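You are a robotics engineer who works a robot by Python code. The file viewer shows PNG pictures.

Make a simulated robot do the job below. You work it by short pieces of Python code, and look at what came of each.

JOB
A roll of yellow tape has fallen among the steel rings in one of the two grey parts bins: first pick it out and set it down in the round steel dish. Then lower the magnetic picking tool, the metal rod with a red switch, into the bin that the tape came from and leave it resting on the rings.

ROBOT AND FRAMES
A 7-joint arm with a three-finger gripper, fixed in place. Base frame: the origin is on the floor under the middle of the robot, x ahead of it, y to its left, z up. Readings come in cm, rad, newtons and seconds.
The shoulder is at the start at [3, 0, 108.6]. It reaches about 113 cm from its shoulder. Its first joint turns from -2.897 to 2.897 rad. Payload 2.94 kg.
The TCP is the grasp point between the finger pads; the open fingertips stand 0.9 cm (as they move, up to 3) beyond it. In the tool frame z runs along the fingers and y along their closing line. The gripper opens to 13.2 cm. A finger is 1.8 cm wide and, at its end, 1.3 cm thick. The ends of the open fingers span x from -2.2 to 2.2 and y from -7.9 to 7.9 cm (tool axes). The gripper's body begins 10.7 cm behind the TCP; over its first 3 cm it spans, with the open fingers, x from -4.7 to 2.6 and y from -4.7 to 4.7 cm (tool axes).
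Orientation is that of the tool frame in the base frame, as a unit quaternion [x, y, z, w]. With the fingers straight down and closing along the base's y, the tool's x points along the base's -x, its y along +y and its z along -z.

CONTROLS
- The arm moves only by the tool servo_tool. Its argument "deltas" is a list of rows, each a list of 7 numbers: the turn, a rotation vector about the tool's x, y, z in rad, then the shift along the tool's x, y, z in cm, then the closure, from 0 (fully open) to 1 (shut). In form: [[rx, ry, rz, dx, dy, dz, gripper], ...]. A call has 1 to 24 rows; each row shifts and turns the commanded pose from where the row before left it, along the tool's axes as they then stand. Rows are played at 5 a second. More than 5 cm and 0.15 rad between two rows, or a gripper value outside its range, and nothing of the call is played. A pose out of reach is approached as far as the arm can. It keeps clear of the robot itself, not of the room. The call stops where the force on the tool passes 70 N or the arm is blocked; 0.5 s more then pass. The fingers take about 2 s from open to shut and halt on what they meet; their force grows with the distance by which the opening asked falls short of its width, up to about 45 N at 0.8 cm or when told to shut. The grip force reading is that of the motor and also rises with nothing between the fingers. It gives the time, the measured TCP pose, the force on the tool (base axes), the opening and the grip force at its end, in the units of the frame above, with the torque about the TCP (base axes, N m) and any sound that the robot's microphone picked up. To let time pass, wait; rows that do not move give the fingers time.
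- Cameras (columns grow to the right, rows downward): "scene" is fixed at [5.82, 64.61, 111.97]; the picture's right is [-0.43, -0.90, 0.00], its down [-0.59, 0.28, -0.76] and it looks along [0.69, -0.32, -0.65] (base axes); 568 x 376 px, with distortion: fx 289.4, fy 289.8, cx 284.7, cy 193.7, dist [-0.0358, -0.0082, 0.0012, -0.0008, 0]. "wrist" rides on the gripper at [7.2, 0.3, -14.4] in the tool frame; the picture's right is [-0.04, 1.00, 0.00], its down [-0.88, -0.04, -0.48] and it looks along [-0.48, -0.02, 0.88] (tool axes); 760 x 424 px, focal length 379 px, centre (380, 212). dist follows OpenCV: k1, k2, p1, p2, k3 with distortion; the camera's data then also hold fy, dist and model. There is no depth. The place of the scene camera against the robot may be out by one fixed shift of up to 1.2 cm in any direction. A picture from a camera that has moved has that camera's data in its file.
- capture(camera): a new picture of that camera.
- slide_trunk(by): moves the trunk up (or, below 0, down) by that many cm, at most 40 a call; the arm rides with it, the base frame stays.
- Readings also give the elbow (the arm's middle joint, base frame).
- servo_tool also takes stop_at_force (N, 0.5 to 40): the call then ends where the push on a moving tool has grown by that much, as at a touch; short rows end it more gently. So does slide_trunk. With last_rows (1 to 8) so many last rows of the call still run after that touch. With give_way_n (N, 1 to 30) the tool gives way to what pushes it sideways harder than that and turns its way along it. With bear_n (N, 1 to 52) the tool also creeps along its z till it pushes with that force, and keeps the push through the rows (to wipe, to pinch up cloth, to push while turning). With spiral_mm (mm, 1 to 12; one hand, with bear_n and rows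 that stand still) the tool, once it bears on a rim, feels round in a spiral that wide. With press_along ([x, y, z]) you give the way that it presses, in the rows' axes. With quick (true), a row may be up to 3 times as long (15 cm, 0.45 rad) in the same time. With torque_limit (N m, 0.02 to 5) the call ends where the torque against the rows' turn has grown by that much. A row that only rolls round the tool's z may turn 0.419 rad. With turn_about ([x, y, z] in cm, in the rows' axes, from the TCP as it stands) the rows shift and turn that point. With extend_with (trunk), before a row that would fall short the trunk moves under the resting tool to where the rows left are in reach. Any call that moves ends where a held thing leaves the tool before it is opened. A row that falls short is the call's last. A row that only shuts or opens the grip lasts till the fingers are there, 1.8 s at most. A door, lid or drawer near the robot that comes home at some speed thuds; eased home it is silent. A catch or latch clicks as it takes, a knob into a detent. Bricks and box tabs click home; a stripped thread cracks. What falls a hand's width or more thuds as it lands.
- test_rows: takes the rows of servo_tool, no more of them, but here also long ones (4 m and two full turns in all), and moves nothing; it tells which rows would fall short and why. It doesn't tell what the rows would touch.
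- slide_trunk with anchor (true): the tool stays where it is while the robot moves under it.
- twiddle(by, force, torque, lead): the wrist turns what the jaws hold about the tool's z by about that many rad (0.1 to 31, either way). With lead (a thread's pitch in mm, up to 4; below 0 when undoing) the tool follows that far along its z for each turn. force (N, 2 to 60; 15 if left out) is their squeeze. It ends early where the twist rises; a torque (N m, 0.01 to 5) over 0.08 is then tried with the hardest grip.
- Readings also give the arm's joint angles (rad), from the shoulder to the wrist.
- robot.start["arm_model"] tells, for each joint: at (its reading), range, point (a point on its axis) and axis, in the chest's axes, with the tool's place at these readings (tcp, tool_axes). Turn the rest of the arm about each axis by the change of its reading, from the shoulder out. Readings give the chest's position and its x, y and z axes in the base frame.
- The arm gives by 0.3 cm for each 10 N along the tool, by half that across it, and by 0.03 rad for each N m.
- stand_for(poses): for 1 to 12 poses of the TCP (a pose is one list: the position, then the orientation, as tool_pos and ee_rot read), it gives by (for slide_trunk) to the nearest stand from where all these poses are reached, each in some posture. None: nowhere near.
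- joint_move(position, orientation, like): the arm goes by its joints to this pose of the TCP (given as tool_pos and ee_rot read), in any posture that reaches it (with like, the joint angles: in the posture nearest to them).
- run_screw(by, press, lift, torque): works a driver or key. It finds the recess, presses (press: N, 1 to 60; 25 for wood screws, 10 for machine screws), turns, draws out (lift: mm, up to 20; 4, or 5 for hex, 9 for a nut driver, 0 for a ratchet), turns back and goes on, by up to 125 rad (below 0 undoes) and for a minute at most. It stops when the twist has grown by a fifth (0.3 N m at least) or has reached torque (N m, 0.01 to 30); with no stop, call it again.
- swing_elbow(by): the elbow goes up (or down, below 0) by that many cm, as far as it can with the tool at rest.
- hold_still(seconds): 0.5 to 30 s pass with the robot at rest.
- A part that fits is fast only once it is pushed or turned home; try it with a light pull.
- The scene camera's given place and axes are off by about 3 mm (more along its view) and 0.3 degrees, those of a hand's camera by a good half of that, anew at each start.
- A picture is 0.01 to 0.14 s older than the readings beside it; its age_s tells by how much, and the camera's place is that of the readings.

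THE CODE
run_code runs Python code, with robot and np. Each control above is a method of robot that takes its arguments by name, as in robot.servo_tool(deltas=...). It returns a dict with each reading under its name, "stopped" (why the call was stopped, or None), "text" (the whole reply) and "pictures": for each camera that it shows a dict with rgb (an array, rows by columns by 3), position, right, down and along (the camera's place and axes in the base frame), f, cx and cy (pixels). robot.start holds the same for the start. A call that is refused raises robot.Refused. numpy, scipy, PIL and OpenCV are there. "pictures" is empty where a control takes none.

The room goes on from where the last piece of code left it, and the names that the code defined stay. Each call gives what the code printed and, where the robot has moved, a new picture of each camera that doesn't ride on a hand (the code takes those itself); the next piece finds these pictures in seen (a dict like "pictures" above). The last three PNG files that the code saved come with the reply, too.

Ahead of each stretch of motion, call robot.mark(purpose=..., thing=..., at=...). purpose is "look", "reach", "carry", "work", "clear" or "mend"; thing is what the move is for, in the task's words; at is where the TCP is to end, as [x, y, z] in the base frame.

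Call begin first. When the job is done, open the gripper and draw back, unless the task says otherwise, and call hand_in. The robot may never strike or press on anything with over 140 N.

Request:
begin()

```text
The code runs in /workdir/runs/start0.
clock: 0.0
tool_pos: [61.72, -17.31, 76.02]
ee_rot: [0.0, 1.0, 0.0, -0.001]
ft_force: [1.1, -0.3, 0.2]
moment: [-0.02, 0.05, 0.02]
gripper_width: 13.21
grip_force: 0.0
joint angles: [0.286, 0.518, 0.595, 1.395, 0.002, 0.628, -0.288]
elbow: [34.67, -9.32, 134.03]
trunk travel left (down, up): [-15.0, 39.0]
chest position: [0.52, 0.02, 108.43]
chest axes: [[1.0, -0.0002, -0.0053], [0.0002, 1.0, 0.0005], [0.0053, -0.0005, 1.0]]
at 0 s; pictures: scene
```

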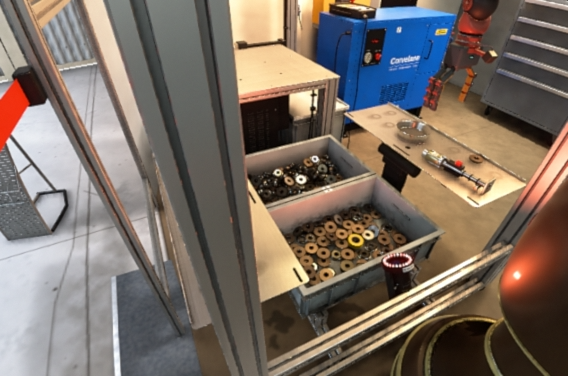

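```python
from PIL import Image
import cv2
print(robot.start.keys())
for k,v in robot.start.items():
    if k not in('pictures',): print(k, v)
s=robot.capture(camera='scene'); w=robot.capture(camera='wrist')
print(s['text']); print(w['text'])
S=s['pictures']['scene']; W=w['pictures']['wrist']
print({k:v for k,v in S.items() if k!='rgb'}); print({k:v for k,v in W.items() if k!='rgb'})
Image.fromarray(S['rgb']).resize((1704,1128),Image.LANCZOS).save('s.png')
Image.fromarray(W['rgb']).resize((1520,848),Image.LANCZOS).save('w.png')
```

```text
dict_keys(['stopped', 'text', 'clock', 'tool_pos', 'ee_rot', 'ft_force', 'moment', 'gripper_width', 'grip_force', 'joint angles', 'elbow', 'trunk travel left (down, up)', 'chest position', 'chest axes', 'pictures', 'arm_model'])
stopped None
text clock: 0.0
tool_pos: [61.72, -17.31, 76.02]
ee_rot: [0.0, 1.0, 0.0, -0.001]
ft_force: [1.1, -0.3, 0.2]
moment: [-0.02, 0.05, 0.02]
gripper_width: 13.21
grip_force: 0.0
joint angles: [0.286, 0.518, 0.595, 1.395, 0.002, 0.628, -0.288]
elbow: [34.67, -9.32, 134.03]
trunk travel left (down, up): [-15.0, 39.0]
chest position: [0.52, 0.02, 108.43]
chest axes: [[1.0, -0.0002, -0.0053], [0.0002, 1.0, 0.0005], [0.0053, -0.0005, 1.0]]
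clock 0.0
tool_pos [61.72, -17.31, 76.02]
ee_rot [0.0, 1.0, 0.0, -0.001]
ft_force [1.1, -0.3, 0.2]
moment [-0.02, 0.05, 0.02]
gripper_width 13.21
grip_force 0.0
joint angles [0.286, 0.518, 0.595, 1.395, 0.002, 0.628, -0.288]
elbow [34.67, -9.32, 134.03]
trunk travel left (down, up) [-15.0, 39.0]
chest position [0.52, 0.02, 108.43]
chest axes [[1.0, -0.0002, -0.0053], [0.0002, 1.0, 0.0005], [0.0053, -0.0005, 1.0]]
arm_model {'at': [0.28693, 0.51801, 0.59498, 1.39522, 0.00192, 0.62919, -0.28833], 'range': [[-2.86234, 2.86234], [-1.46608, 2.05949], [-0.45379, 1.65806], [0.03491, 2.56563], [-2.86234, 2.86234], [-2.00713, 2.00713], [-3.00197, 3.00197]], 'point': [[2.52, 0.04, -17.68], [2.42, 0.05, 0.12], [12.94, -3.07, 19.61], [33.9, -9.27, 25.87], [44.66, -12.43, 17.74], [60.71, -17.14, -4.79], [60.78, -17.15, -11.79]], 'axis': [[0.0053, -0.0005, -1.0], [0.283, 0.9591, 0.001], [0.283, 0.9591, 0.001], [0.283, 0.9591, 0.001], [0.5719, -0.1679, -0.803], [0.2845, 0.9587, 0.0022], [0.0096, -0.0006, -1.0]], 'slides': [False, False, False, False, False, False, False], 'tcp': [60.97, -17.16, -31.59], 'tool_axes': [[-1.0, 0.0002, -0.0096], [0.0002, 1.0, -0.0006], [0.0096, -0.0006, -1.0]]}
taken
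taken
{'position': array([  5.82,  64.61, 111.97]), 'right': array([-0.4272, -0.9042,  0.    ]), 'down': array([-0.5885,  0.278 , -0.7592]), 'along': array([ 0.6865, -0.3243, -0.6508]), 'f': 289.4, 'cx': 284.7, 'cy': 193.7, 'fy': 289.8, 'dist': array([-0.0358, -0.0082,  0.0012, -0.0008,  0.    ]), 'model': 'radial', 'age_s': 0.036}
{'position': array([ 54.61, -16.89,  90.53]), 'right': array([4.47e-02, 9.99e-01, 8.00e-04]), 'down': array([ 0.8791, -0.0397,  0.475 ]), 'along': array([ 0.4746, -0.0205, -0.88  ]), 'f': 379.0, 'cx': 380.0, 'cy': 212.0, 'age_s': 0.034}
at 0 s; pictures: s.png, w.png
```

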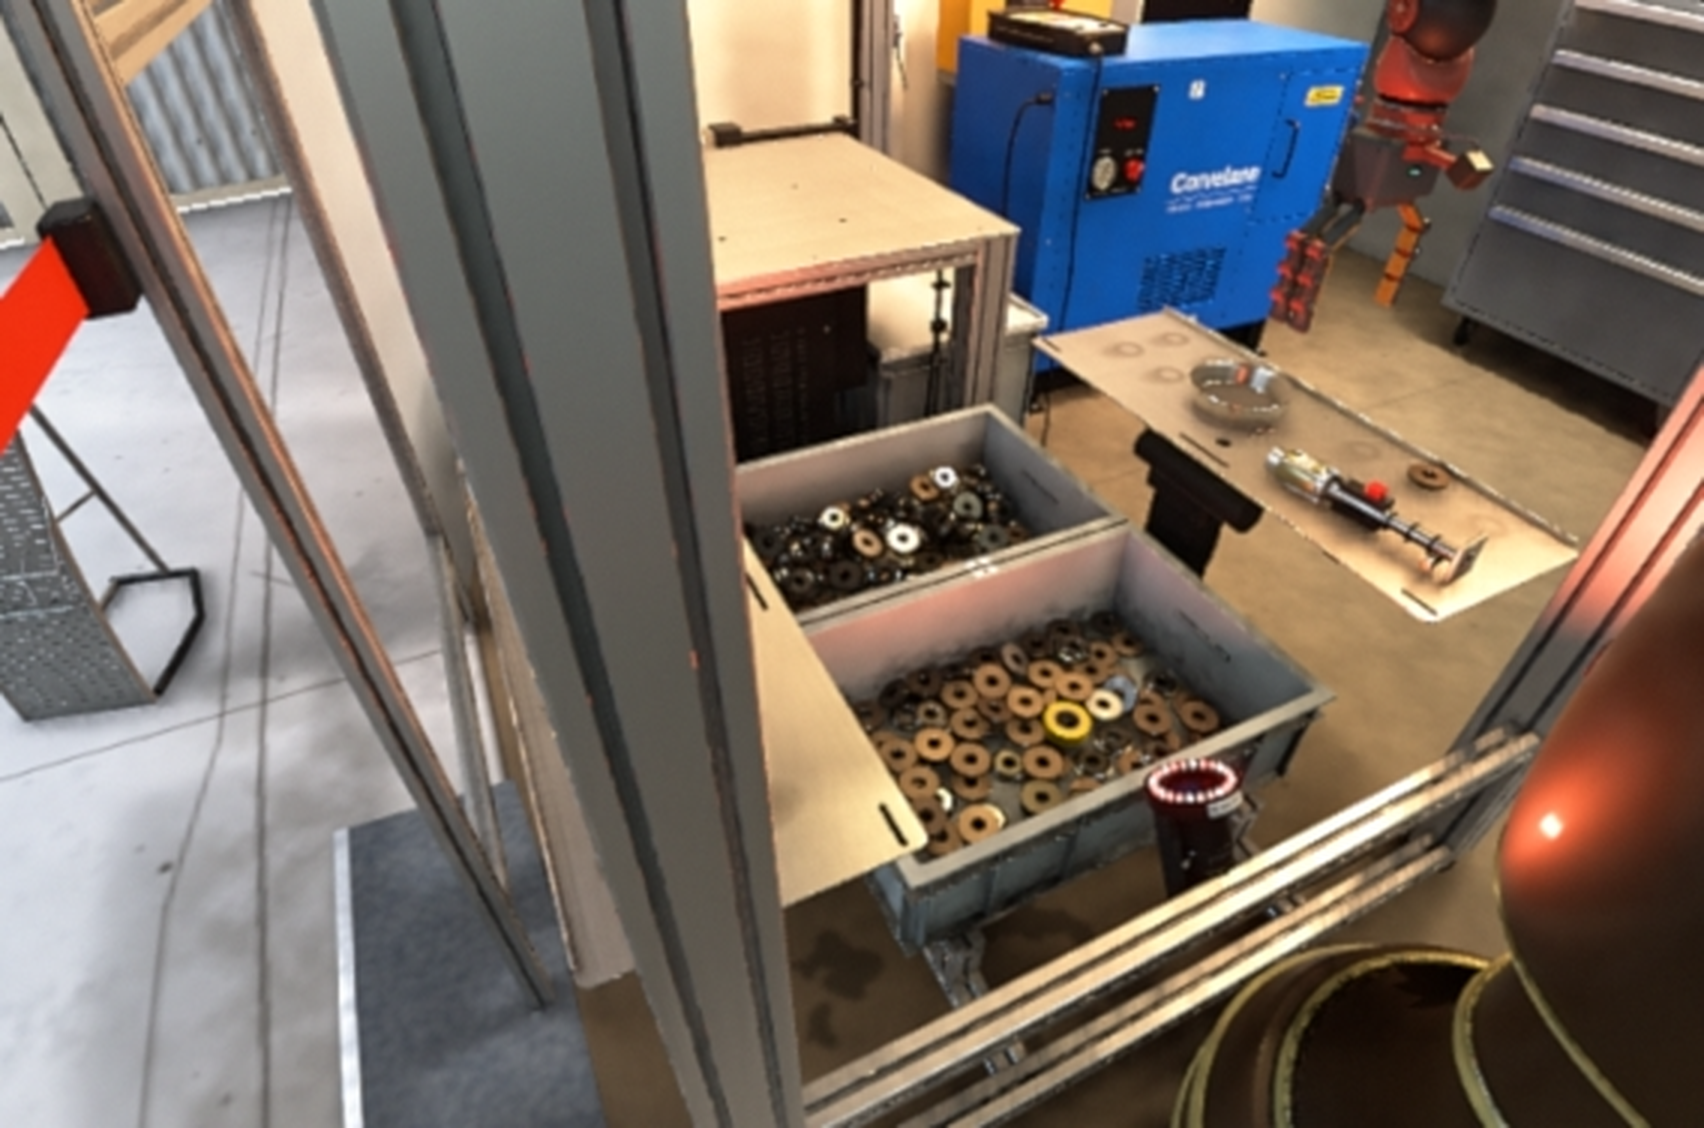

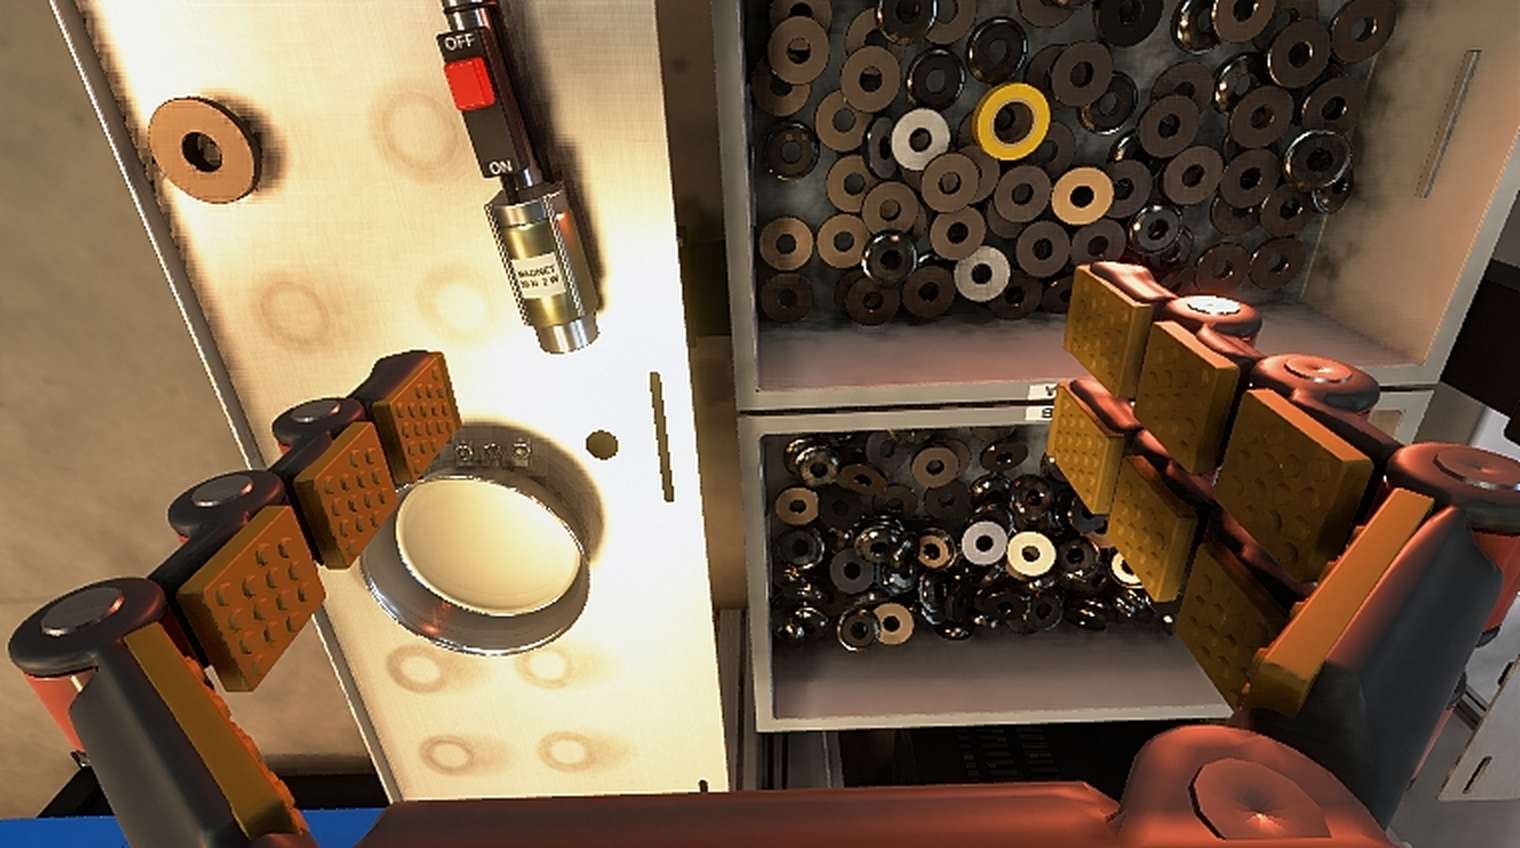

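```python
from scipy.spatial.transform import Rotation as Rot
def ray(C,u,v):
    if 'dist' in C:
        K=np.array([[C['f'],0,C['cx']],[0,C.get('fy',C['f']),C['cy']],[0,0,1.]])
        x,y=cv2.undistortPoints(np.array([[[u,v]]],float),K,np.array(C['dist'],float))[0,0]
    else:
        x=(u-C['cx'])/C['f']; y=(v-C['cy'])/C['f']
    d=x*np.array(C['right'])+y*np.array(C['down'])+np.array(C['along'])
    return np.array(C['position'],float), d/np.linalg.norm(d)
def proj(C,P):
    P=np.atleast_2d(np.array(P,float))-C['position']
    Q=np.c_[P@C['right'],P@C['down'],P@C['along']]
    K=np.array([[C['f'],0,C['cx']],[0,C.get('fy',C['f']),C['cy']],[0,0,1.]])
    return cv2.projectPoints(Q,np.zeros(3),np.zeros(3),K,np.array(C.get('dist',np.zeros(5)),float))[0][:,0]
def tri(*obs):
    A=np.zeros((3,3));b=np.zeros(3);rs=[]
    for C,u,v in obs:
        o,d=ray(C,u,v);M=np.eye(3)-np.outer(d,d);A+=M;b+=M@o;rs.append((o,M))
    p=np.linalg.solve(A,b)
    return p.round(2),[round(float(np.linalg.norm(M@(p-o))),2) for o,M in rs]
def onz(C,u,v,z):
    o,d=ray(C,u,v);return (o+d*(z-o[2])/d[2]).round(2)
def crop(C,box,k,name,gamma=1,grid=True):
    from PIL import ImageDraw
    x0,y0,x1,y1=box
    a=C['rgb'][y0:y1,x0:x1]
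    if gamma!=1: a=(255*(a/255.)**gamma).astype(np.uint8)
    im=Image.fromarray(a).resize(((x1-x0)*k,(y1-y0)*k),Image.BICUBIC)
    d=ImageDraw.Draw(im)
    if grid:
        st=10 if k>=5 else 20
        for x in range((x0//st+1)*st,x1,st):
            d.line([((x-x0+.5)*k,0),((x-x0+.5)*k,8)],fill=(0,255,0)); d.text(((x-x0+.5)*k+2,8),str(x),fill=(0,255,0))
        for y in range((y0//st+1)*st,y1,st):
            d.line([(0,(y-y0+.5)*k),(8,(y-y0+.5)*k)],fill=(0,255,0)); d.text((10,(y-y0+.5)*k-5),str(y),fill=(0,255,0))
    im.save(name); return im
S0,W0=S,W
crop(S,(380,90,540,220),9,'a.png')
crop(S,(260,170,460,320),7,'b.png')
crop(W,(160,0,360,200),6,'c.png')
def yellow(C):
    h=cv2.cvtColor(C['rgb'],cv2.COLOR_RGB2HSV)
    m=((h[...,0]>19)&(h[...,0]<35)&(h[...,1]>150)&(h[...,2]>120)).astype(np.uint8)
    n,l,st,c=cv2.connectedComponentsWithStats(m)
    return [(st[i].tolist(),c[i].round(1).tolist()) for i in range(1,n) if st[i,4]>30]
print(yellow(S),yellow(W))
print('tape',tri((S,355.3,238.8),(W,505.5,60.3)))
print('ring on table',tri((S,475.5,157),(W,100.5,75)))
print('switch',tri((S,458.5,162.5),(W,233.5,41)))
print('dish rim centre',tri((S,412,127),(W,237,282)))
print('white ring',tri((S,368,234.3),(W,460,69.3)))
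```

```text
[([356, 0, 14, 6, 54], [363.0, 1.6]), ([348, 234, 17, 12, 128], [355.8, 239.6])] [([488, 42, 37, 38, 625], [506.3, 60.1])]
tape (array([63.91,  4.68, 20.32]), [0.31, 0.31])
ring on table (array([ 59.69, -45.84,  49.2 ]), [0.29, 0.29])
switch (array([ 56.85, -30.2 ,  52.76]), [0.18, 0.18])
dish rim centre (array([ 86.35, -36.96,  51.  ]), [0.7, 0.7])
white ring (array([65.07, -2.89, 18.45]), [0.05, 0.05])
at 0 s; pictures: a.png, b.png, c.png
```

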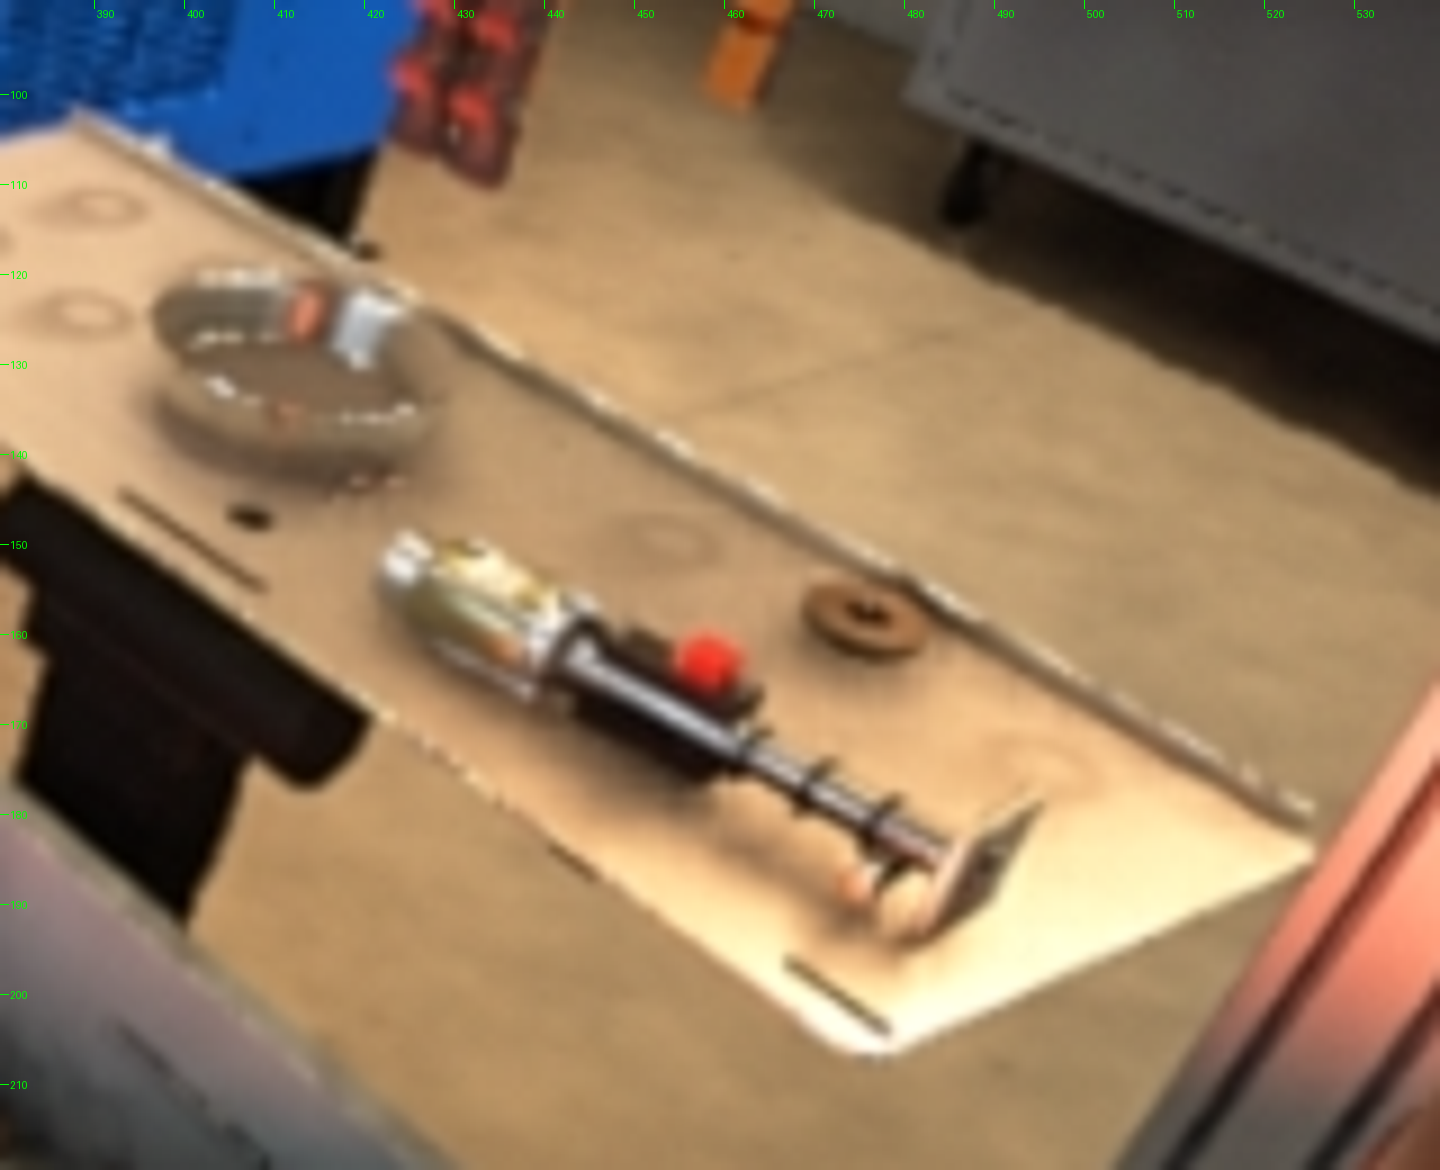

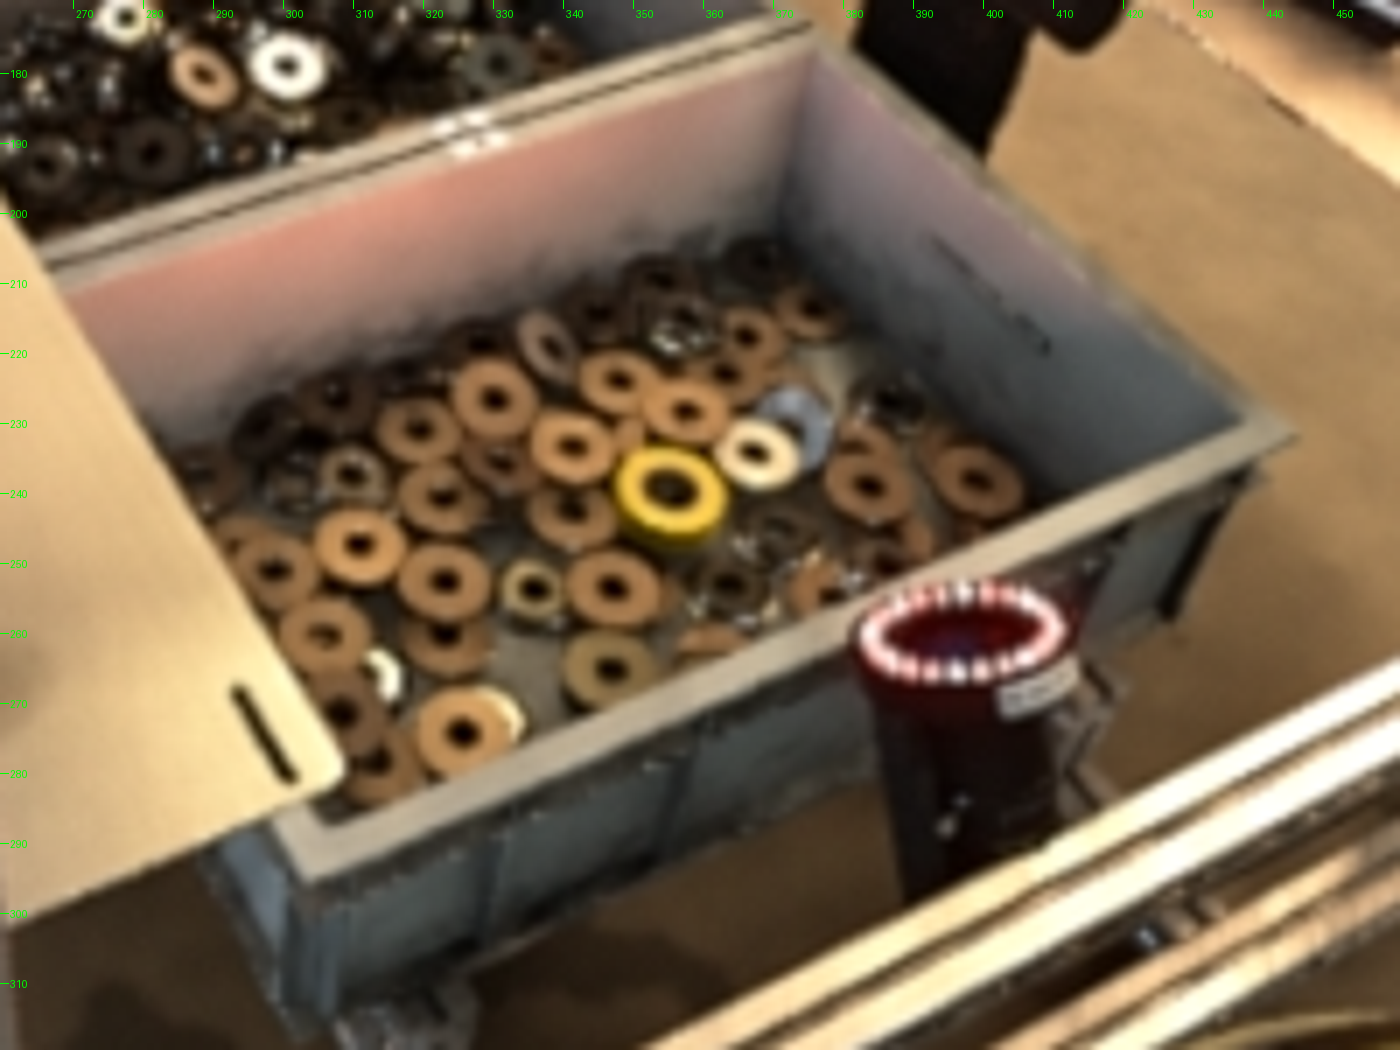

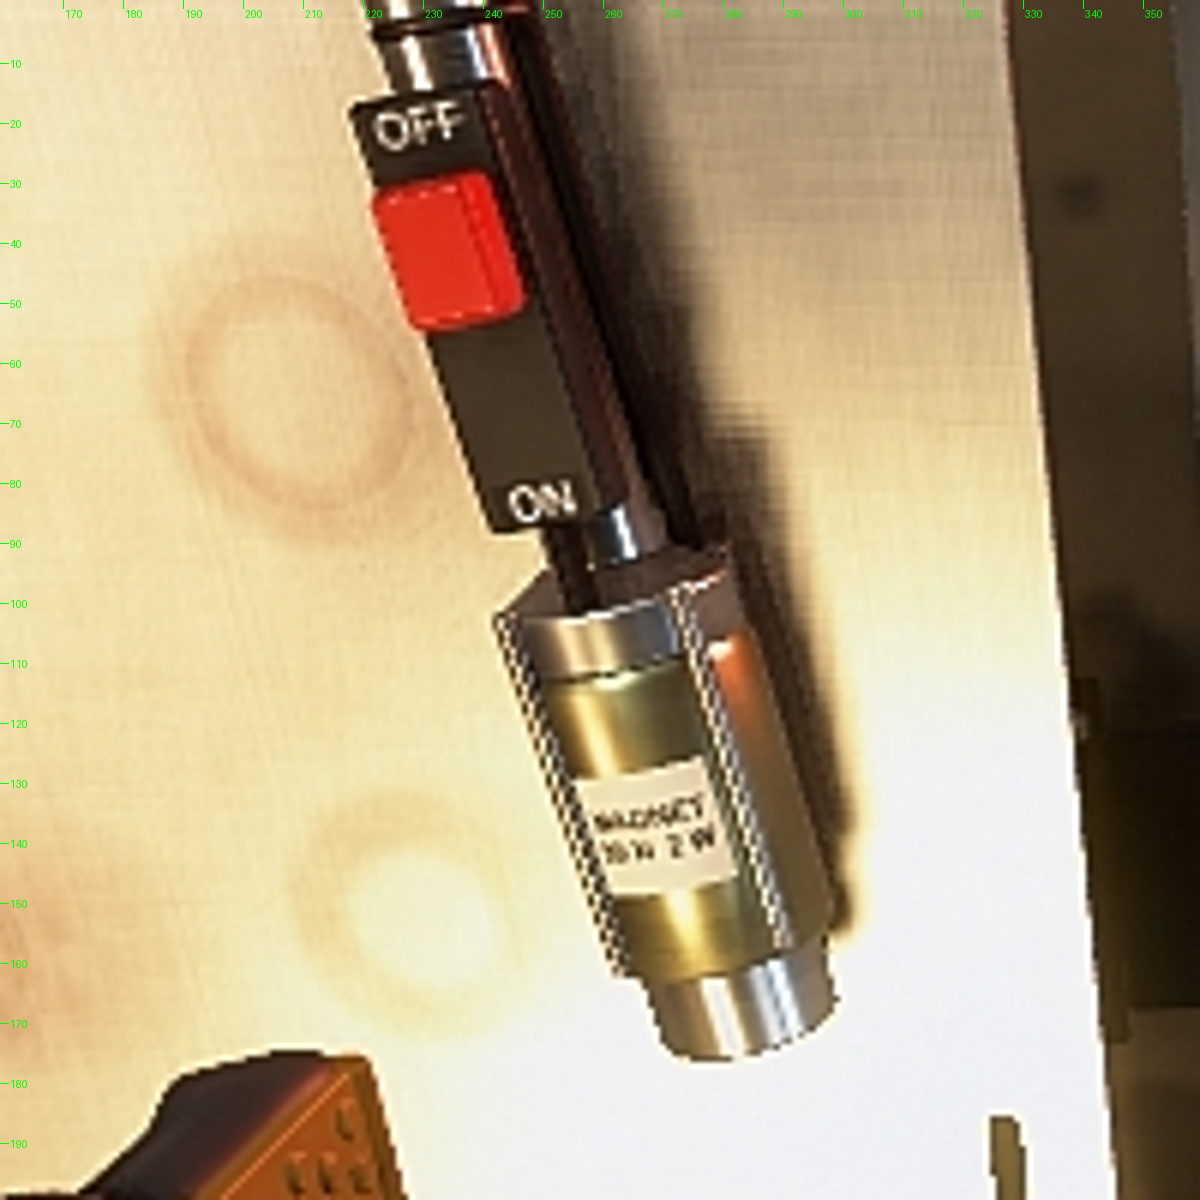

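```python
print('table hole',tri((S,407.3,147),(W,300.3,222)))
print('slot ends',tri((S,393,144.3),(W,334.5,249)),tri((S,408.5,155),(W,327,186.5)))
print('bin corner far/right inner',tri((S,375,176.5),(W,378,194)))
print('label',tri((S,328,190),(W,523,195)))
print('ring a',tri((S,341.5,233),(W,511,96.5)),'b',tri((S,357.7,228.3),(W,475,91)),'c',tri((S,330.2,226.5),(W,541,97.5)))
for n,p in dict(rim_nr=(445,231.5),rim_nl=(303,295),rim_fr=(376,174),rim_in_nr=(437,230),rim_in_nl=(305,287)).items():
    print(n,[onz(S,*p,z) for z in (33,35,37)])
for n,p in dict(a=(378,194),b=(710,186),c=(371,0)).items():
    print(n,[onz(W,*p,z) for z in (33,35,37)])
for n,p in dict(tab1=(476,207),tab2=(525,184),shelf=(309,279),light=(397,260)).items():
    print(n,[onz(S,*p,z) for z in (40,47.5,55,60)])
crop(W,(440,0,600,140),8,'a.png',gamma=.7)
crop(W,(160,200,340,350),7,'b.png')
crop(S,(335,220,385,260),24,'c.png')
q=[0,1,0,0]
print(robot.stand_for(poses=[[63.9,4.7,19]+q,[86,-37,50]+q,[58,-30,49]+q])['text'])
print(robot.stand_for(poses=[[63.9,4.7,19]+q])['text'])
```

```text
table hole (array([ 79.3 , -28.41,  47.11]), [0.24, 0.24])
slot ends (array([ 83.79, -24.37,  47.02]), [0.19, 0.19]) (array([ 74.29, -24.3 ,  47.16]), [0.22, 0.22])
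bin corner far/right inner (array([ 83.31, -18.27,  31.6 ]), [0.44, 0.44])
label (array([84.37,  6.62, 31.72]), [0.24, 0.24])
ring a (array([70.44,  6.93, 18.42]), [0.21, 0.21]) b (array([68.86, -0.14, 19.66]), [0.17, 0.17]) c (array([71.09, 11.56, 22.72]), [1.52, 1.52])
rim_nr [array([ 44.63, -19.06,  33.  ]), array([ 43.64, -16.94,  35.  ]), array([ 42.66, -14.82,  37.  ])]
rim_nl [array([44.82, 40.13, 33.  ]), array([43.83, 40.75, 35.  ]), array([42.84, 41.37, 37.  ])]
rim_fr [array([ 83.8 , -18.46,  33.  ]), array([ 81.82, -16.36,  35.  ]), array([ 79.85, -14.25,  37.  ])]
rim_in_nr [array([ 46.47, -16.92,  33.  ]), array([ 45.44, -14.86,  35.  ]), array([ 44.41, -12.79,  37.  ])]
rim_in_nl [array([46.93, 38.32, 33.  ]), array([45.89, 38.99, 35.  ]), array([44.84, 39.65, 37.  ])]
a [array([ 82.19, -18.41,  33.  ]), array([ 81.23, -18.36,  35.  ]), array([ 80.27, -18.31,  37.  ])]
b [array([83.2 , 36.87, 33.  ]), array([82.21, 35.  , 35.  ]), array([81.21, 33.13, 37.  ])]
c [array([ 53.7, -18. ,  33. ]), array([ 53.73, -17.96,  35.  ]), array([ 53.76, -17.92,  37.  ])]
tab1 [array([ 44.78, -32.04,  40.  ]), array([ 40.72, -21.97,  47.5 ]), array([ 36.66, -11.89,  55.  ]), array([33.95, -5.18, 60.  ])]
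tab2 [array([ 45.11, -63.52,  40.  ]), array([ 41.01, -50.17,  47.5 ]), array([ 36.92, -36.81,  55.  ]), array([ 34.19, -27.91,  60.  ])]
shelf [array([45.05, 38.41, 40.  ]), array([40.96, 41.14, 47.5 ]), array([36.87, 43.87, 55.  ]), array([34.15, 45.69, 60.  ])]
light [array([39.27, 11.09, 40.  ]), array([35.79, 16.66, 47.5 ]), array([32.3 , 22.24, 55.  ]), array([29.98, 25.96, 60.  ])]
by: None
by: -10.0
at 0 s; pictures: scene, a.png, b.png, c.png
```

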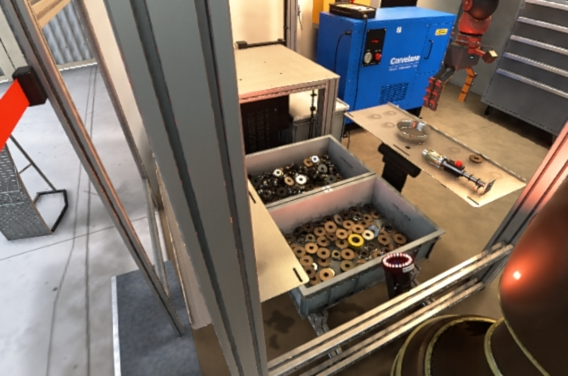

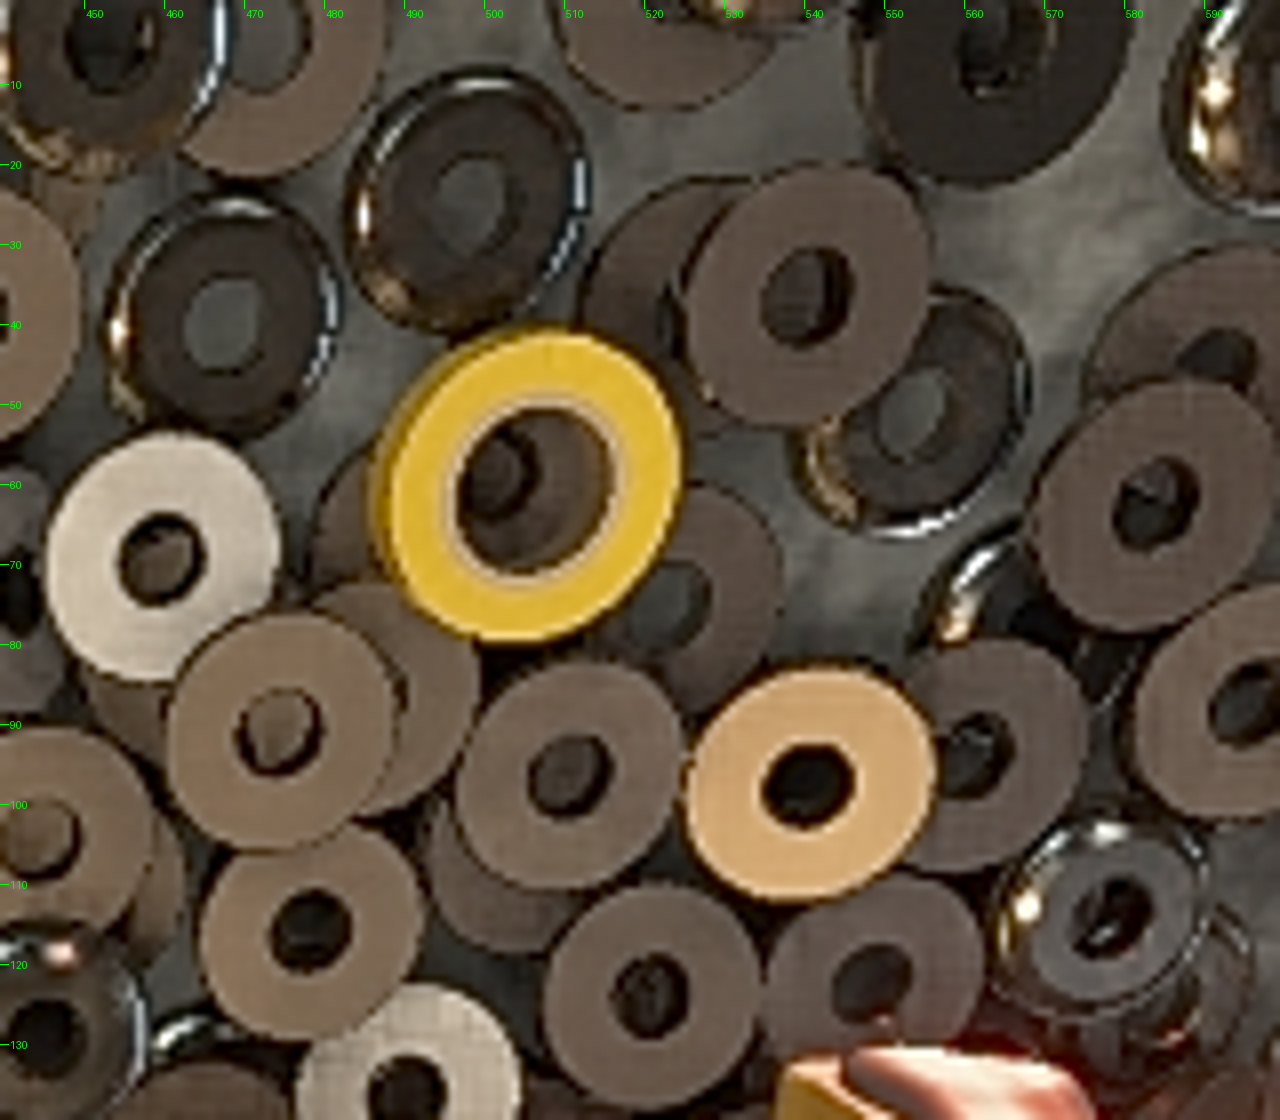

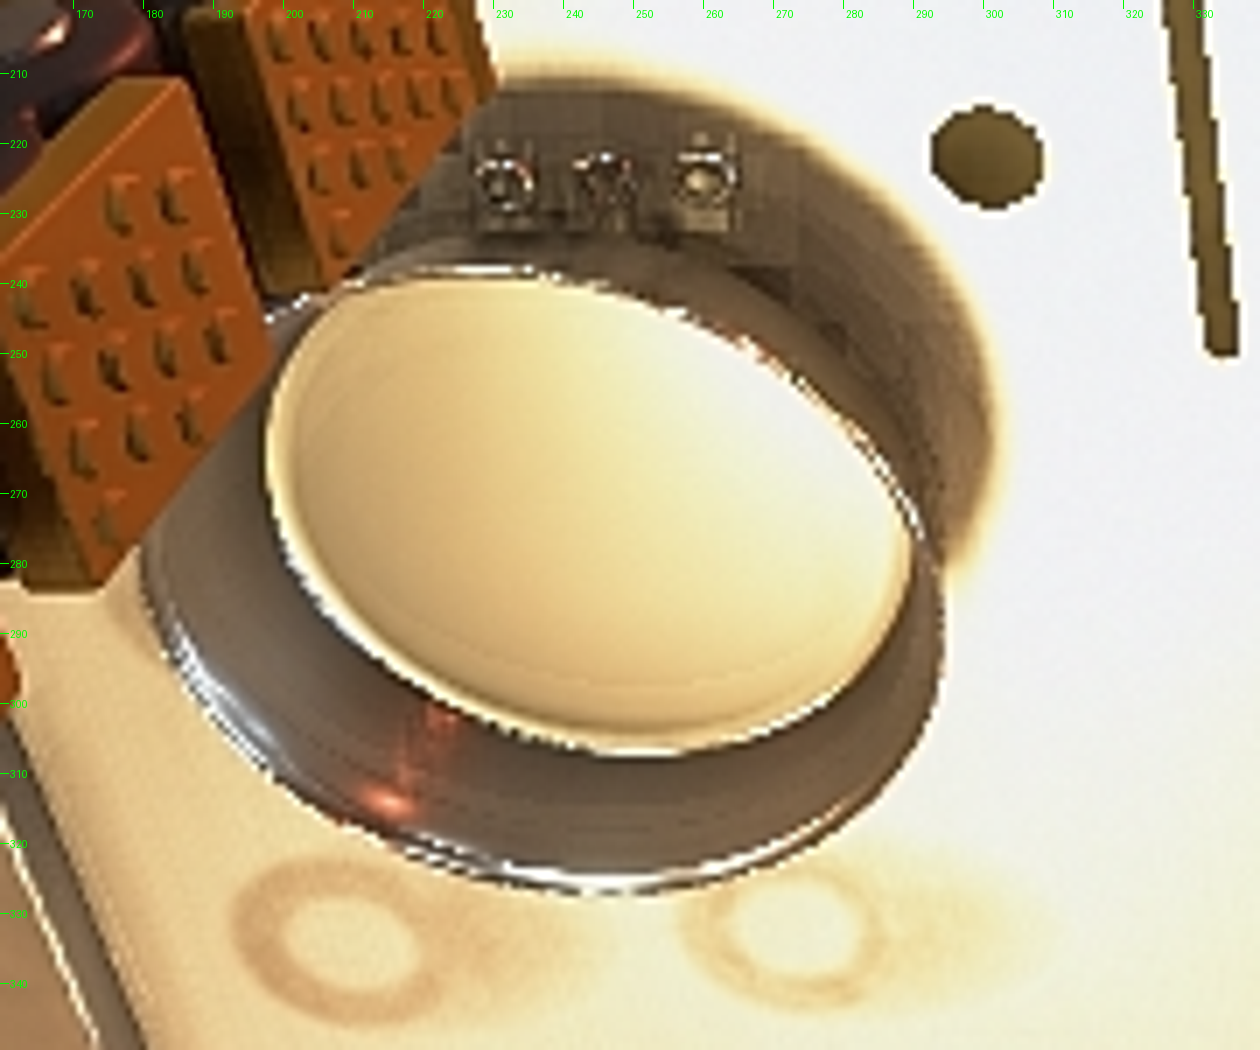

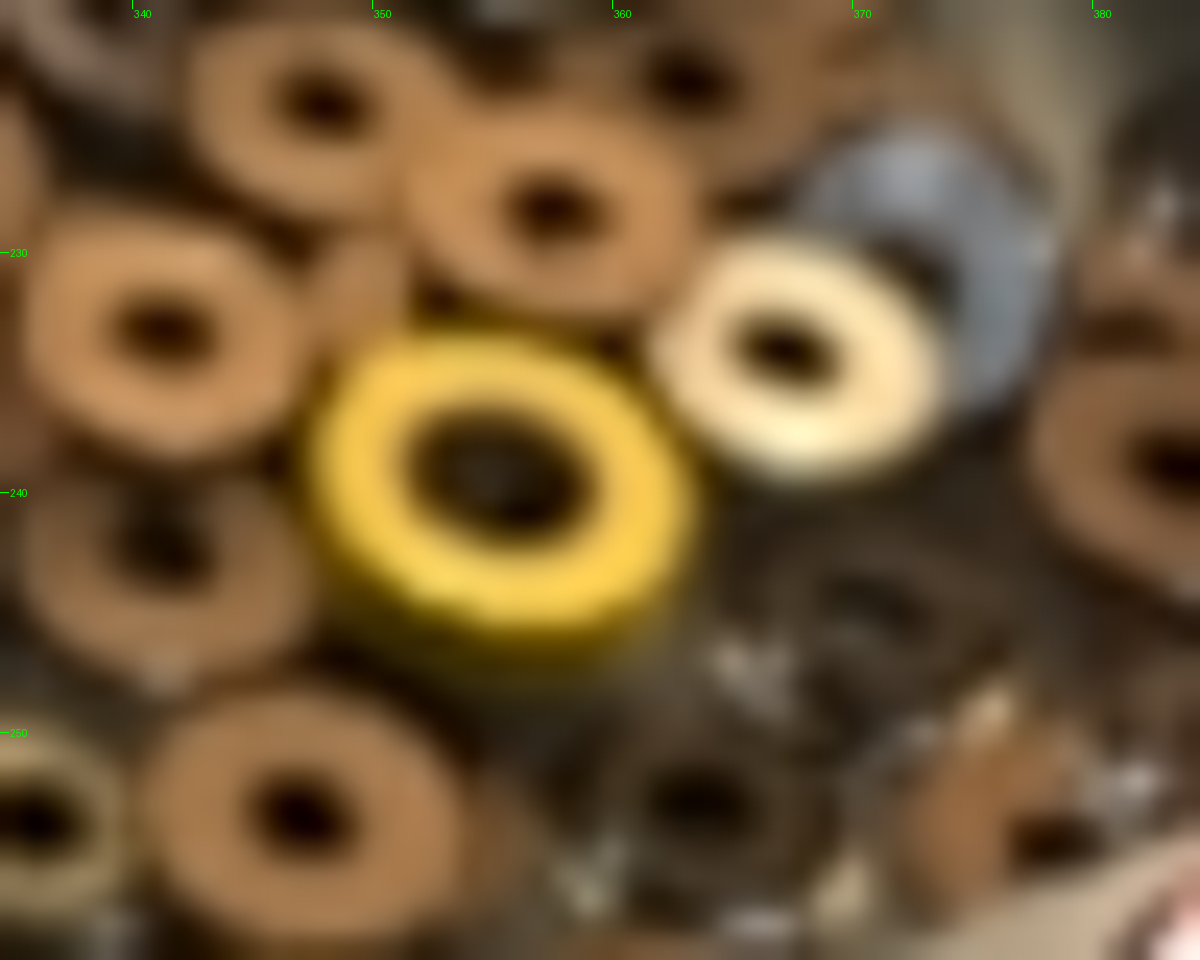

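```python
from scipy.optimize import least_squares
def onx(C,u,v,x):
    o,d=ray(C,u,v);return (o+d*(x-o[0])/d[0]).round(1)
for n,p in dict(post_lo=(492,250),post_hi=(566,130),bar1=(500,248),bar0=(270,368)).items():
    print(n,[onx(S,*p,x) for x in (20,25,30,35)])
def fitcirc(obs,c0,r0,tilt=True):
    def res(p):
        c=p[:3];r=p[3];n=np.array([p[4],p[5],1]) if tilt else np.array([0,0,1.]);n=n/np.linalg.norm(n);out=[]
        for C,pts in obs:
            for u,v in pts:
                o,d=ray(C,u,v);t=((c-o)@n)/(d@n);out.append(np.linalg.norm(o+t*d-c)-r)
        return out
    f=least_squares(res,list(c0)+[r0,0,0]);return f.x.round(2),np.std(f.fun).round(3)
def cp(box,k,pts): return [(box[0]+x/k-.5,box[1]+y/k-.5) for x,y in pts]
tw=cp((440,0),8,[(550,328),(640,365),(684,455),(660,550),(590,622),(505,643),(420,605),(388,510),(410,420),(470,355)])
ts=cp((335,220),24,[(305,450),(350,355),(470,330),(600,370),(695,490),(660,595),(540,630),(400,585)])
print('tape',fitcirc([(W,tw),(S,ts)],(64,4.7,20),3))
dw=cp((160,200),7,[(143,580),(200,700),(350,820),(600,893),(800,848),(920,735),(945,630),(900,490),(750,345),(500,266),(340,287)])
ds=cp((380,90),9,[(153,320),(190,288),(260,274),(385,305),(440,370),(408,410),(350,420),(220,387)])
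print('dish rim',fitcirc([(W,dw),(S,ds)],(86,-37,51),7,False))
db=cp((160,200),7,[(267,450),(310,590),(450,710),(650,755),(830,700),(905,580),(300,330)])
print('dish floor', np.array([onz(W,*p,47.4) for p in db]))
def quat(yaw=0,tilt=0,tdir=0):
    # yaw about base z; tilt: fingers lean outward toward heading tdir (deg)
    R=Rot.from_euler('z',yaw,degrees=True)*Rot.from_quat([0,1,0,0])
    ax=np.array([np.sin(np.radians(tdir)),-np.cos(np.radians(tdir)),0])
    return Rot.from_rotvec(ax*np.radians(tilt))*R
for nm,p,R in [('tape',[63.9,4.7,18.5],quat()),('dish',[86,-37,48.5],quat()),('dish hi',[86,-37,58],quat()),('dish t10',[86,-37,48.5],quat(0,10,-23)),('dish t20',[86,-37,48.5],quat(0,20,-23)),('tool',[58,-30,49],quat())]:
    print(nm,robot.stand_for(poses=[list(p)+R.as_quat().tolist()])['text'])
```

```text
post_lo [array([20. , 12.9, 67.6]), array([25. , -5.3, 51.9]), array([ 30. , -23.6,  36.3]), array([ 35. , -41.8,  20.6])]
post_hi [array([20. , 16.2, 94.5]), array([25. , -0.9, 88.4]), array([ 30. , -18. ,  82.2]), array([ 35. , -35.1,  76.1])]
bar1 [array([20. ,  9.4, 66.3]), array([ 25. , -10.1,  50.2]), array([ 30. , -29.5,  34.1]), array([ 35., -49.,  18.])]
bar0 [array([20. , 60.2, 66.9]), array([25. , 58.6, 51. ]), array([30. , 57.1, 35.1]), array([35. , 55.5, 19.2])]
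tape (array([ 6.386e+01,  4.760e+00,  2.022e+01,  3.220e+00, -7.000e-02,
       -1.000e-02]), np.float64(0.149))
dish rim (array([ 86.17, -36.89,  51.21,   7.31,   0.  ,   0.  ]), np.float64(0.31))
dish floor [[ 84.93 -43.68  47.4 ]
 [ 88.46 -43.76  47.4 ]
 [ 91.77 -41.66  47.4 ]
 [ 93.2  -37.69  47.4 ]
 [ 91.86 -33.59  47.4 ]
 [ 88.76 -31.5   47.4 ]
 [ 82.13 -42.26  47.4 ]]
tape by: -10.0
dish by: None
dish hi by: None
dish t10 by: None
dish t20 by: None
tool by: -10.0
at 0 s; pictures: scene
```

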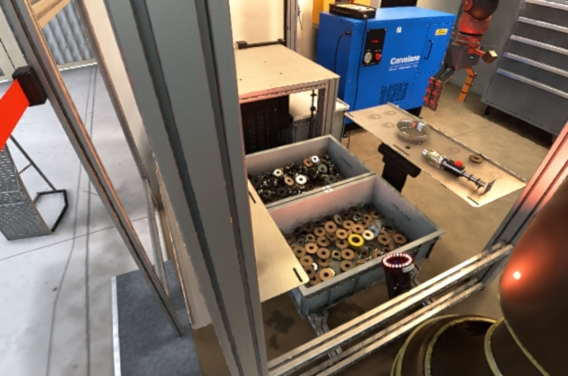

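```python
AM=robot.start['arm_model']
def fk(qs,chest=np.array([0.52,0.02,108.43])):
    R=np.eye(3);t=np.zeros(3);pts=[]
    for i in range(7):
        p=np.array(AM['point'][i]);a=np.array(AM['axis'][i])
        pts.append(R@p+t)
        Ri=Rot.from_rotvec(a/np.linalg.norm(a)*(qs[i]-AM['at'][i])).as_matrix()
        t=R@(p-Ri@p)+t;R=R@Ri
    CA=np.array(robot.start['chest axes']).T
    return CA@(R@np.array(AM['tcp'])+t)+chest, CA@R@np.array(AM['tool_axes']).T, np.array(pts)@CA.T+chest
def ik(p,R,dz=0,q0=None):
    lo,hi=np.array(AM['range']).T
    q0=np.array(AM['at']) if q0 is None else q0
    def res(qs):
        a,b,_=fk(qs,np.array([0.52,0.02,108.43+dz]))
        return np.r_[a-p,30*(Rot.from_matrix(b)*R.inv()).as_rotvec(),0.02*(qs-q0)]
    f=least_squares(res,np.clip(q0,lo+1e-3,hi-1e-3),bounds=(lo,hi));return f.x.round(2),np.linalg.norm(f.fun[:6]).round(2)
P=np.array(AM['point']);print(np.linalg.norm(np.diff(P,axis=0),axis=1))
for t in (10,15,20,25,30,35):
    R=quat(-23,t,-23)
    print(t,ik(np.array([85,-36.4,48.8]),R,-15),robot.stand_for(poses=[[85,-36.4,48.8]+R.as_quat().tolist()])['text'],robot.stand_for(poses=[[85,-36.4,48.8]+R.as_quat().tolist(),[82,-35,56]+R.as_quat().tolist()])['text'])
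def state():
    r=robot.capture(camera='scene')
    return r
print(robot.capture(camera='scene').keys())
def rel(p0,R0,p1,R1,g):
    return list((R0.inv()*R1).as_rotvec())+list(R0.inv().apply(np.array(p1)-p0))+[g]
p0=np.array(robot.start['tool_pos']);R0=Rot.from_quat(robot.start['ee_rot'])
for t in (0,15,25):
    print(t,robot.test_rows(deltas=[rel(p0,R0,[85,-36.4,48.8],quat(-23,t,-23),0)])['text'])
print(robot.test_rows(deltas=[rel(p0,R0,[63.9,4.7,19],quat(0,0,0),0)])['text'])
print(robot.test_rows(deltas=[rel(p0,R0,[58,-30,49],quat(0,0,0),0)])['text'])
```

```text
[17.80028371 22.36660233 22.73651688 13.85135733 28.06042587  7.00035713]
10 (array([ 0.42,  1.78, -0.18,  0.28,  0.  ,  1.07, -0.02]), np.float64(0.39)) by: None by: None
15 (array([ 0.42,  1.5 ,  0.07,  0.5 ,  0.01,  0.81, -0.02]), np.float64(0.0)) by: None by: None
20 (array([ 0.42,  1.37,  0.19,  0.61,  0.01,  0.62, -0.03]), np.float64(0.0)) by: None by: None
25 (array([ 0.42,  1.28,  0.28,  0.69,  0.02,  0.45, -0.03]), np.float64(0.0)) by: None by: None
30 (array([ 0.42,  1.22,  0.35,  0.75,  0.03,  0.3 , -0.05]), np.float64(0.0)) by: -10.0 by: -10.0
35 (array([ 0.42,  1.17,  0.41,  0.8 ,  0.08,  0.15, -0.09]), np.float64(0.0)) by: -10.0 by: -10.0
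dict_keys(['stopped', 'text', 'taken', 'pictures'])
0 would fall short: row 1 (row 1: the arm is stretched; short by 9.9 cm and 0.087 rad; no clear posture reaches the last pose from here; with extend_with the robot looks for a place from which the rows are in reach)
15 would fall short: row 1 (row 1: the arm is stretched; short by 3.5 cm and 0.035 rad; the last pose is in reach with the trunk moved by -10.0 cm; with extend_with the robot looks for a place from which the rows are in reach)
25 every row is in reach
would fall short: row 1 (row 1: joint 2 at its end (1 is at the shoulder); short by 2.8 cm and 0.0 rad; the last pose is in reach with the trunk moved by -15.0 cm; with extend_with the robot looks for a place from which the rows are in reach)
every row is in reach
at 0 s; pictures: scene
```

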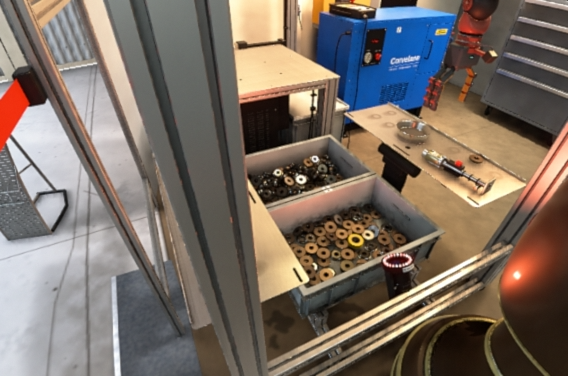

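```python
from scipy.spatial.transform import Slerp
from scipy.interpolate import PchipInterpolator
cur={'p':p0.copy(),'R':R0,'g':0.0}
def upd(r,show=True):
    cur['p']=np.array(r['tool_pos']);cur['R']=Rot.from_quat(r['ee_rot']);cur['r']=r
    if show: print(r['text'])
    return r
def plan(wps,step=3.5,rstep=0.11,ease=True,n=None):
    # wps: list of (pos,Rot,grip); smooth path through them
    P=np.array([cur['p']]+[np.array(w[0],float) for w in wps]);Rs=[cur['R']]+[w[1] for w in wps];G=[cur['g']]+[w[2] for w in wps]
    L=[max(np.linalg.norm(P[i+1]-P[i])/step,(Rs[i].inv()*Rs[i+1]).magnitude()/rstep,1e-3) for i in range(len(wps))]
    T=np.r_[0,np.cumsum(L)]
    f=PchipInterpolator(T,P) if len(wps)>1 else (lambda t:P[0]+(P[1]-P[0])*t/T[1])
    sl=Slerp(T,Rot.concatenate(Rs))
    N=n or int(np.ceil(T[-1]))+(2 if ease else 0)
    w=np.ones(N)
    if ease and N>=4: w[0]=.4;w[1]=.8;w[-1]=.3;w[-2]=.7
    ts=np.minimum(np.cumsum(w)/w.sum()*T[-1],T[-1])
    rows=[];pp,RR=P[0],Rs[0]
    for t in ts:
        p=f(t);R=sl([t])[0];rows.append([float(x) for x in rel(pp,RR,p,R,np.interp(t,T,G))]);pp,RR=p,R
    a=np.array(rows);assert np.linalg.norm(a[:,3:6],axis=1).max()<5 and np.linalg.norm(a[:,:3],axis=1).max()<.15 and N<=24,(N,np.linalg.norm(a[:,3:6],axis=1).max())
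    return rows
def go(wps,step=3.5,rstep=0.11,ease=True,n=None,**kw):
    rows=plan(wps,step,rstep,ease,n)
    t=robot.test_rows(deltas=rows)['text']
    if 'every row' not in t: print('TEST',t);return None
    r=robot.servo_tool(deltas=rows,**kw);cur['g']=rows[-1][6];return upd(r)
def wrist(name='w.png'):
    C=robot.capture(camera='wrist')['pictures']['wrist'];C['tp']=cur['p'].copy();C['tR']=cur['R']
    Image.fromarray(C['rgb']).resize((1520,848),Image.LANCZOS).save(name);return C
def tooly(C,u,v,y):
    o,d=ray(C,u,v);o=C['tR'].inv().apply(o-C['tp']);d=C['tR'].inv().apply(d);return (o+d*(y-o[1])/d[1]).round(2)
W0['tp']=p0;W0['tR']=R0
print('tips',tooly(W0,220,176,-6.6),tooly(W0,230.5,210,-6.6),tooly(W0,538,133,6.6),tooly(W0,532,169,6.6),tooly(W0,530,192,6.6),tooly(W0,525,226,6.6))
RT=quat(0,15,0)
tape=np.array([63.86,4.76,20.2])
pre=tape-RT.apply([0,0,11])
robot.mark(purpose='reach',thing='roll of yellow tape',at=pre.round(1).tolist())
r=upd(robot.slide_trunk(by=-15))
if not r['stopped']:
    r=go([([60.5,0.5,43],quat(0,12,0),0.26),(pre,RT,0.3)])
    W1=wrist()
```

```text
tips [ 1.15 -6.6   0.31] [-0.55 -6.6   0.45] [2.37 6.6  0.46] [0.8  6.6  0.49] [-0.2   6.6   0.32] [-1.88  6.6   0.28]
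clock: 2.5
tool_pos: [61.85, -17.21, 61.15]
ee_rot: [0.0, 1.0, 0.0, -0.001]
ft_force: [-0.3, 0.3, -0.7]
moment: [0.01, -0.02, 0.02]
gripper_width: 13.21
grip_force: 0.1
joint angles: [0.286, 0.515, 0.607, 1.384, 0.002, 0.632, -0.288]
elbow: [34.52, -9.33, 119.25]
trunk travel left (down, up): [0.0, 54.0]
chest position: [0.44, -0.05, 93.75]
chest axes: [[1.0, 0.0, -0.0052], [0.0, 1.0, 0.0005], [0.0052, -0.0005, 1.0]]
clock: 6.5
tool_pos: [60.95, 4.66, 31.03]
ee_rot: [0.001, 0.991, 0.0, 0.13]
ft_force: [1.1, -0.5, -0.5]
moment: [-0.02, -0.02, -0.03]
gripper_width: 9.25
grip_force: 0.0
joint angles: [-0.089, 0.803, 1.23, 0.794, -0.41, 0.052, 0.499]
elbow: [37.12, 2.97, 95.22]
joints allow a turn about the tool's z of: [2.793, -5.934]
trunk travel left (down, up): [0.0, 54.0]
chest position: [0.47, 0.17, 93.22]
chest axes: [[1.0, 0.0, -0.0052], [0.0, 1.0, -0.0013], [0.0052, 0.0013, 1.0]]
at 6 s; pictures: scene, w.png
```

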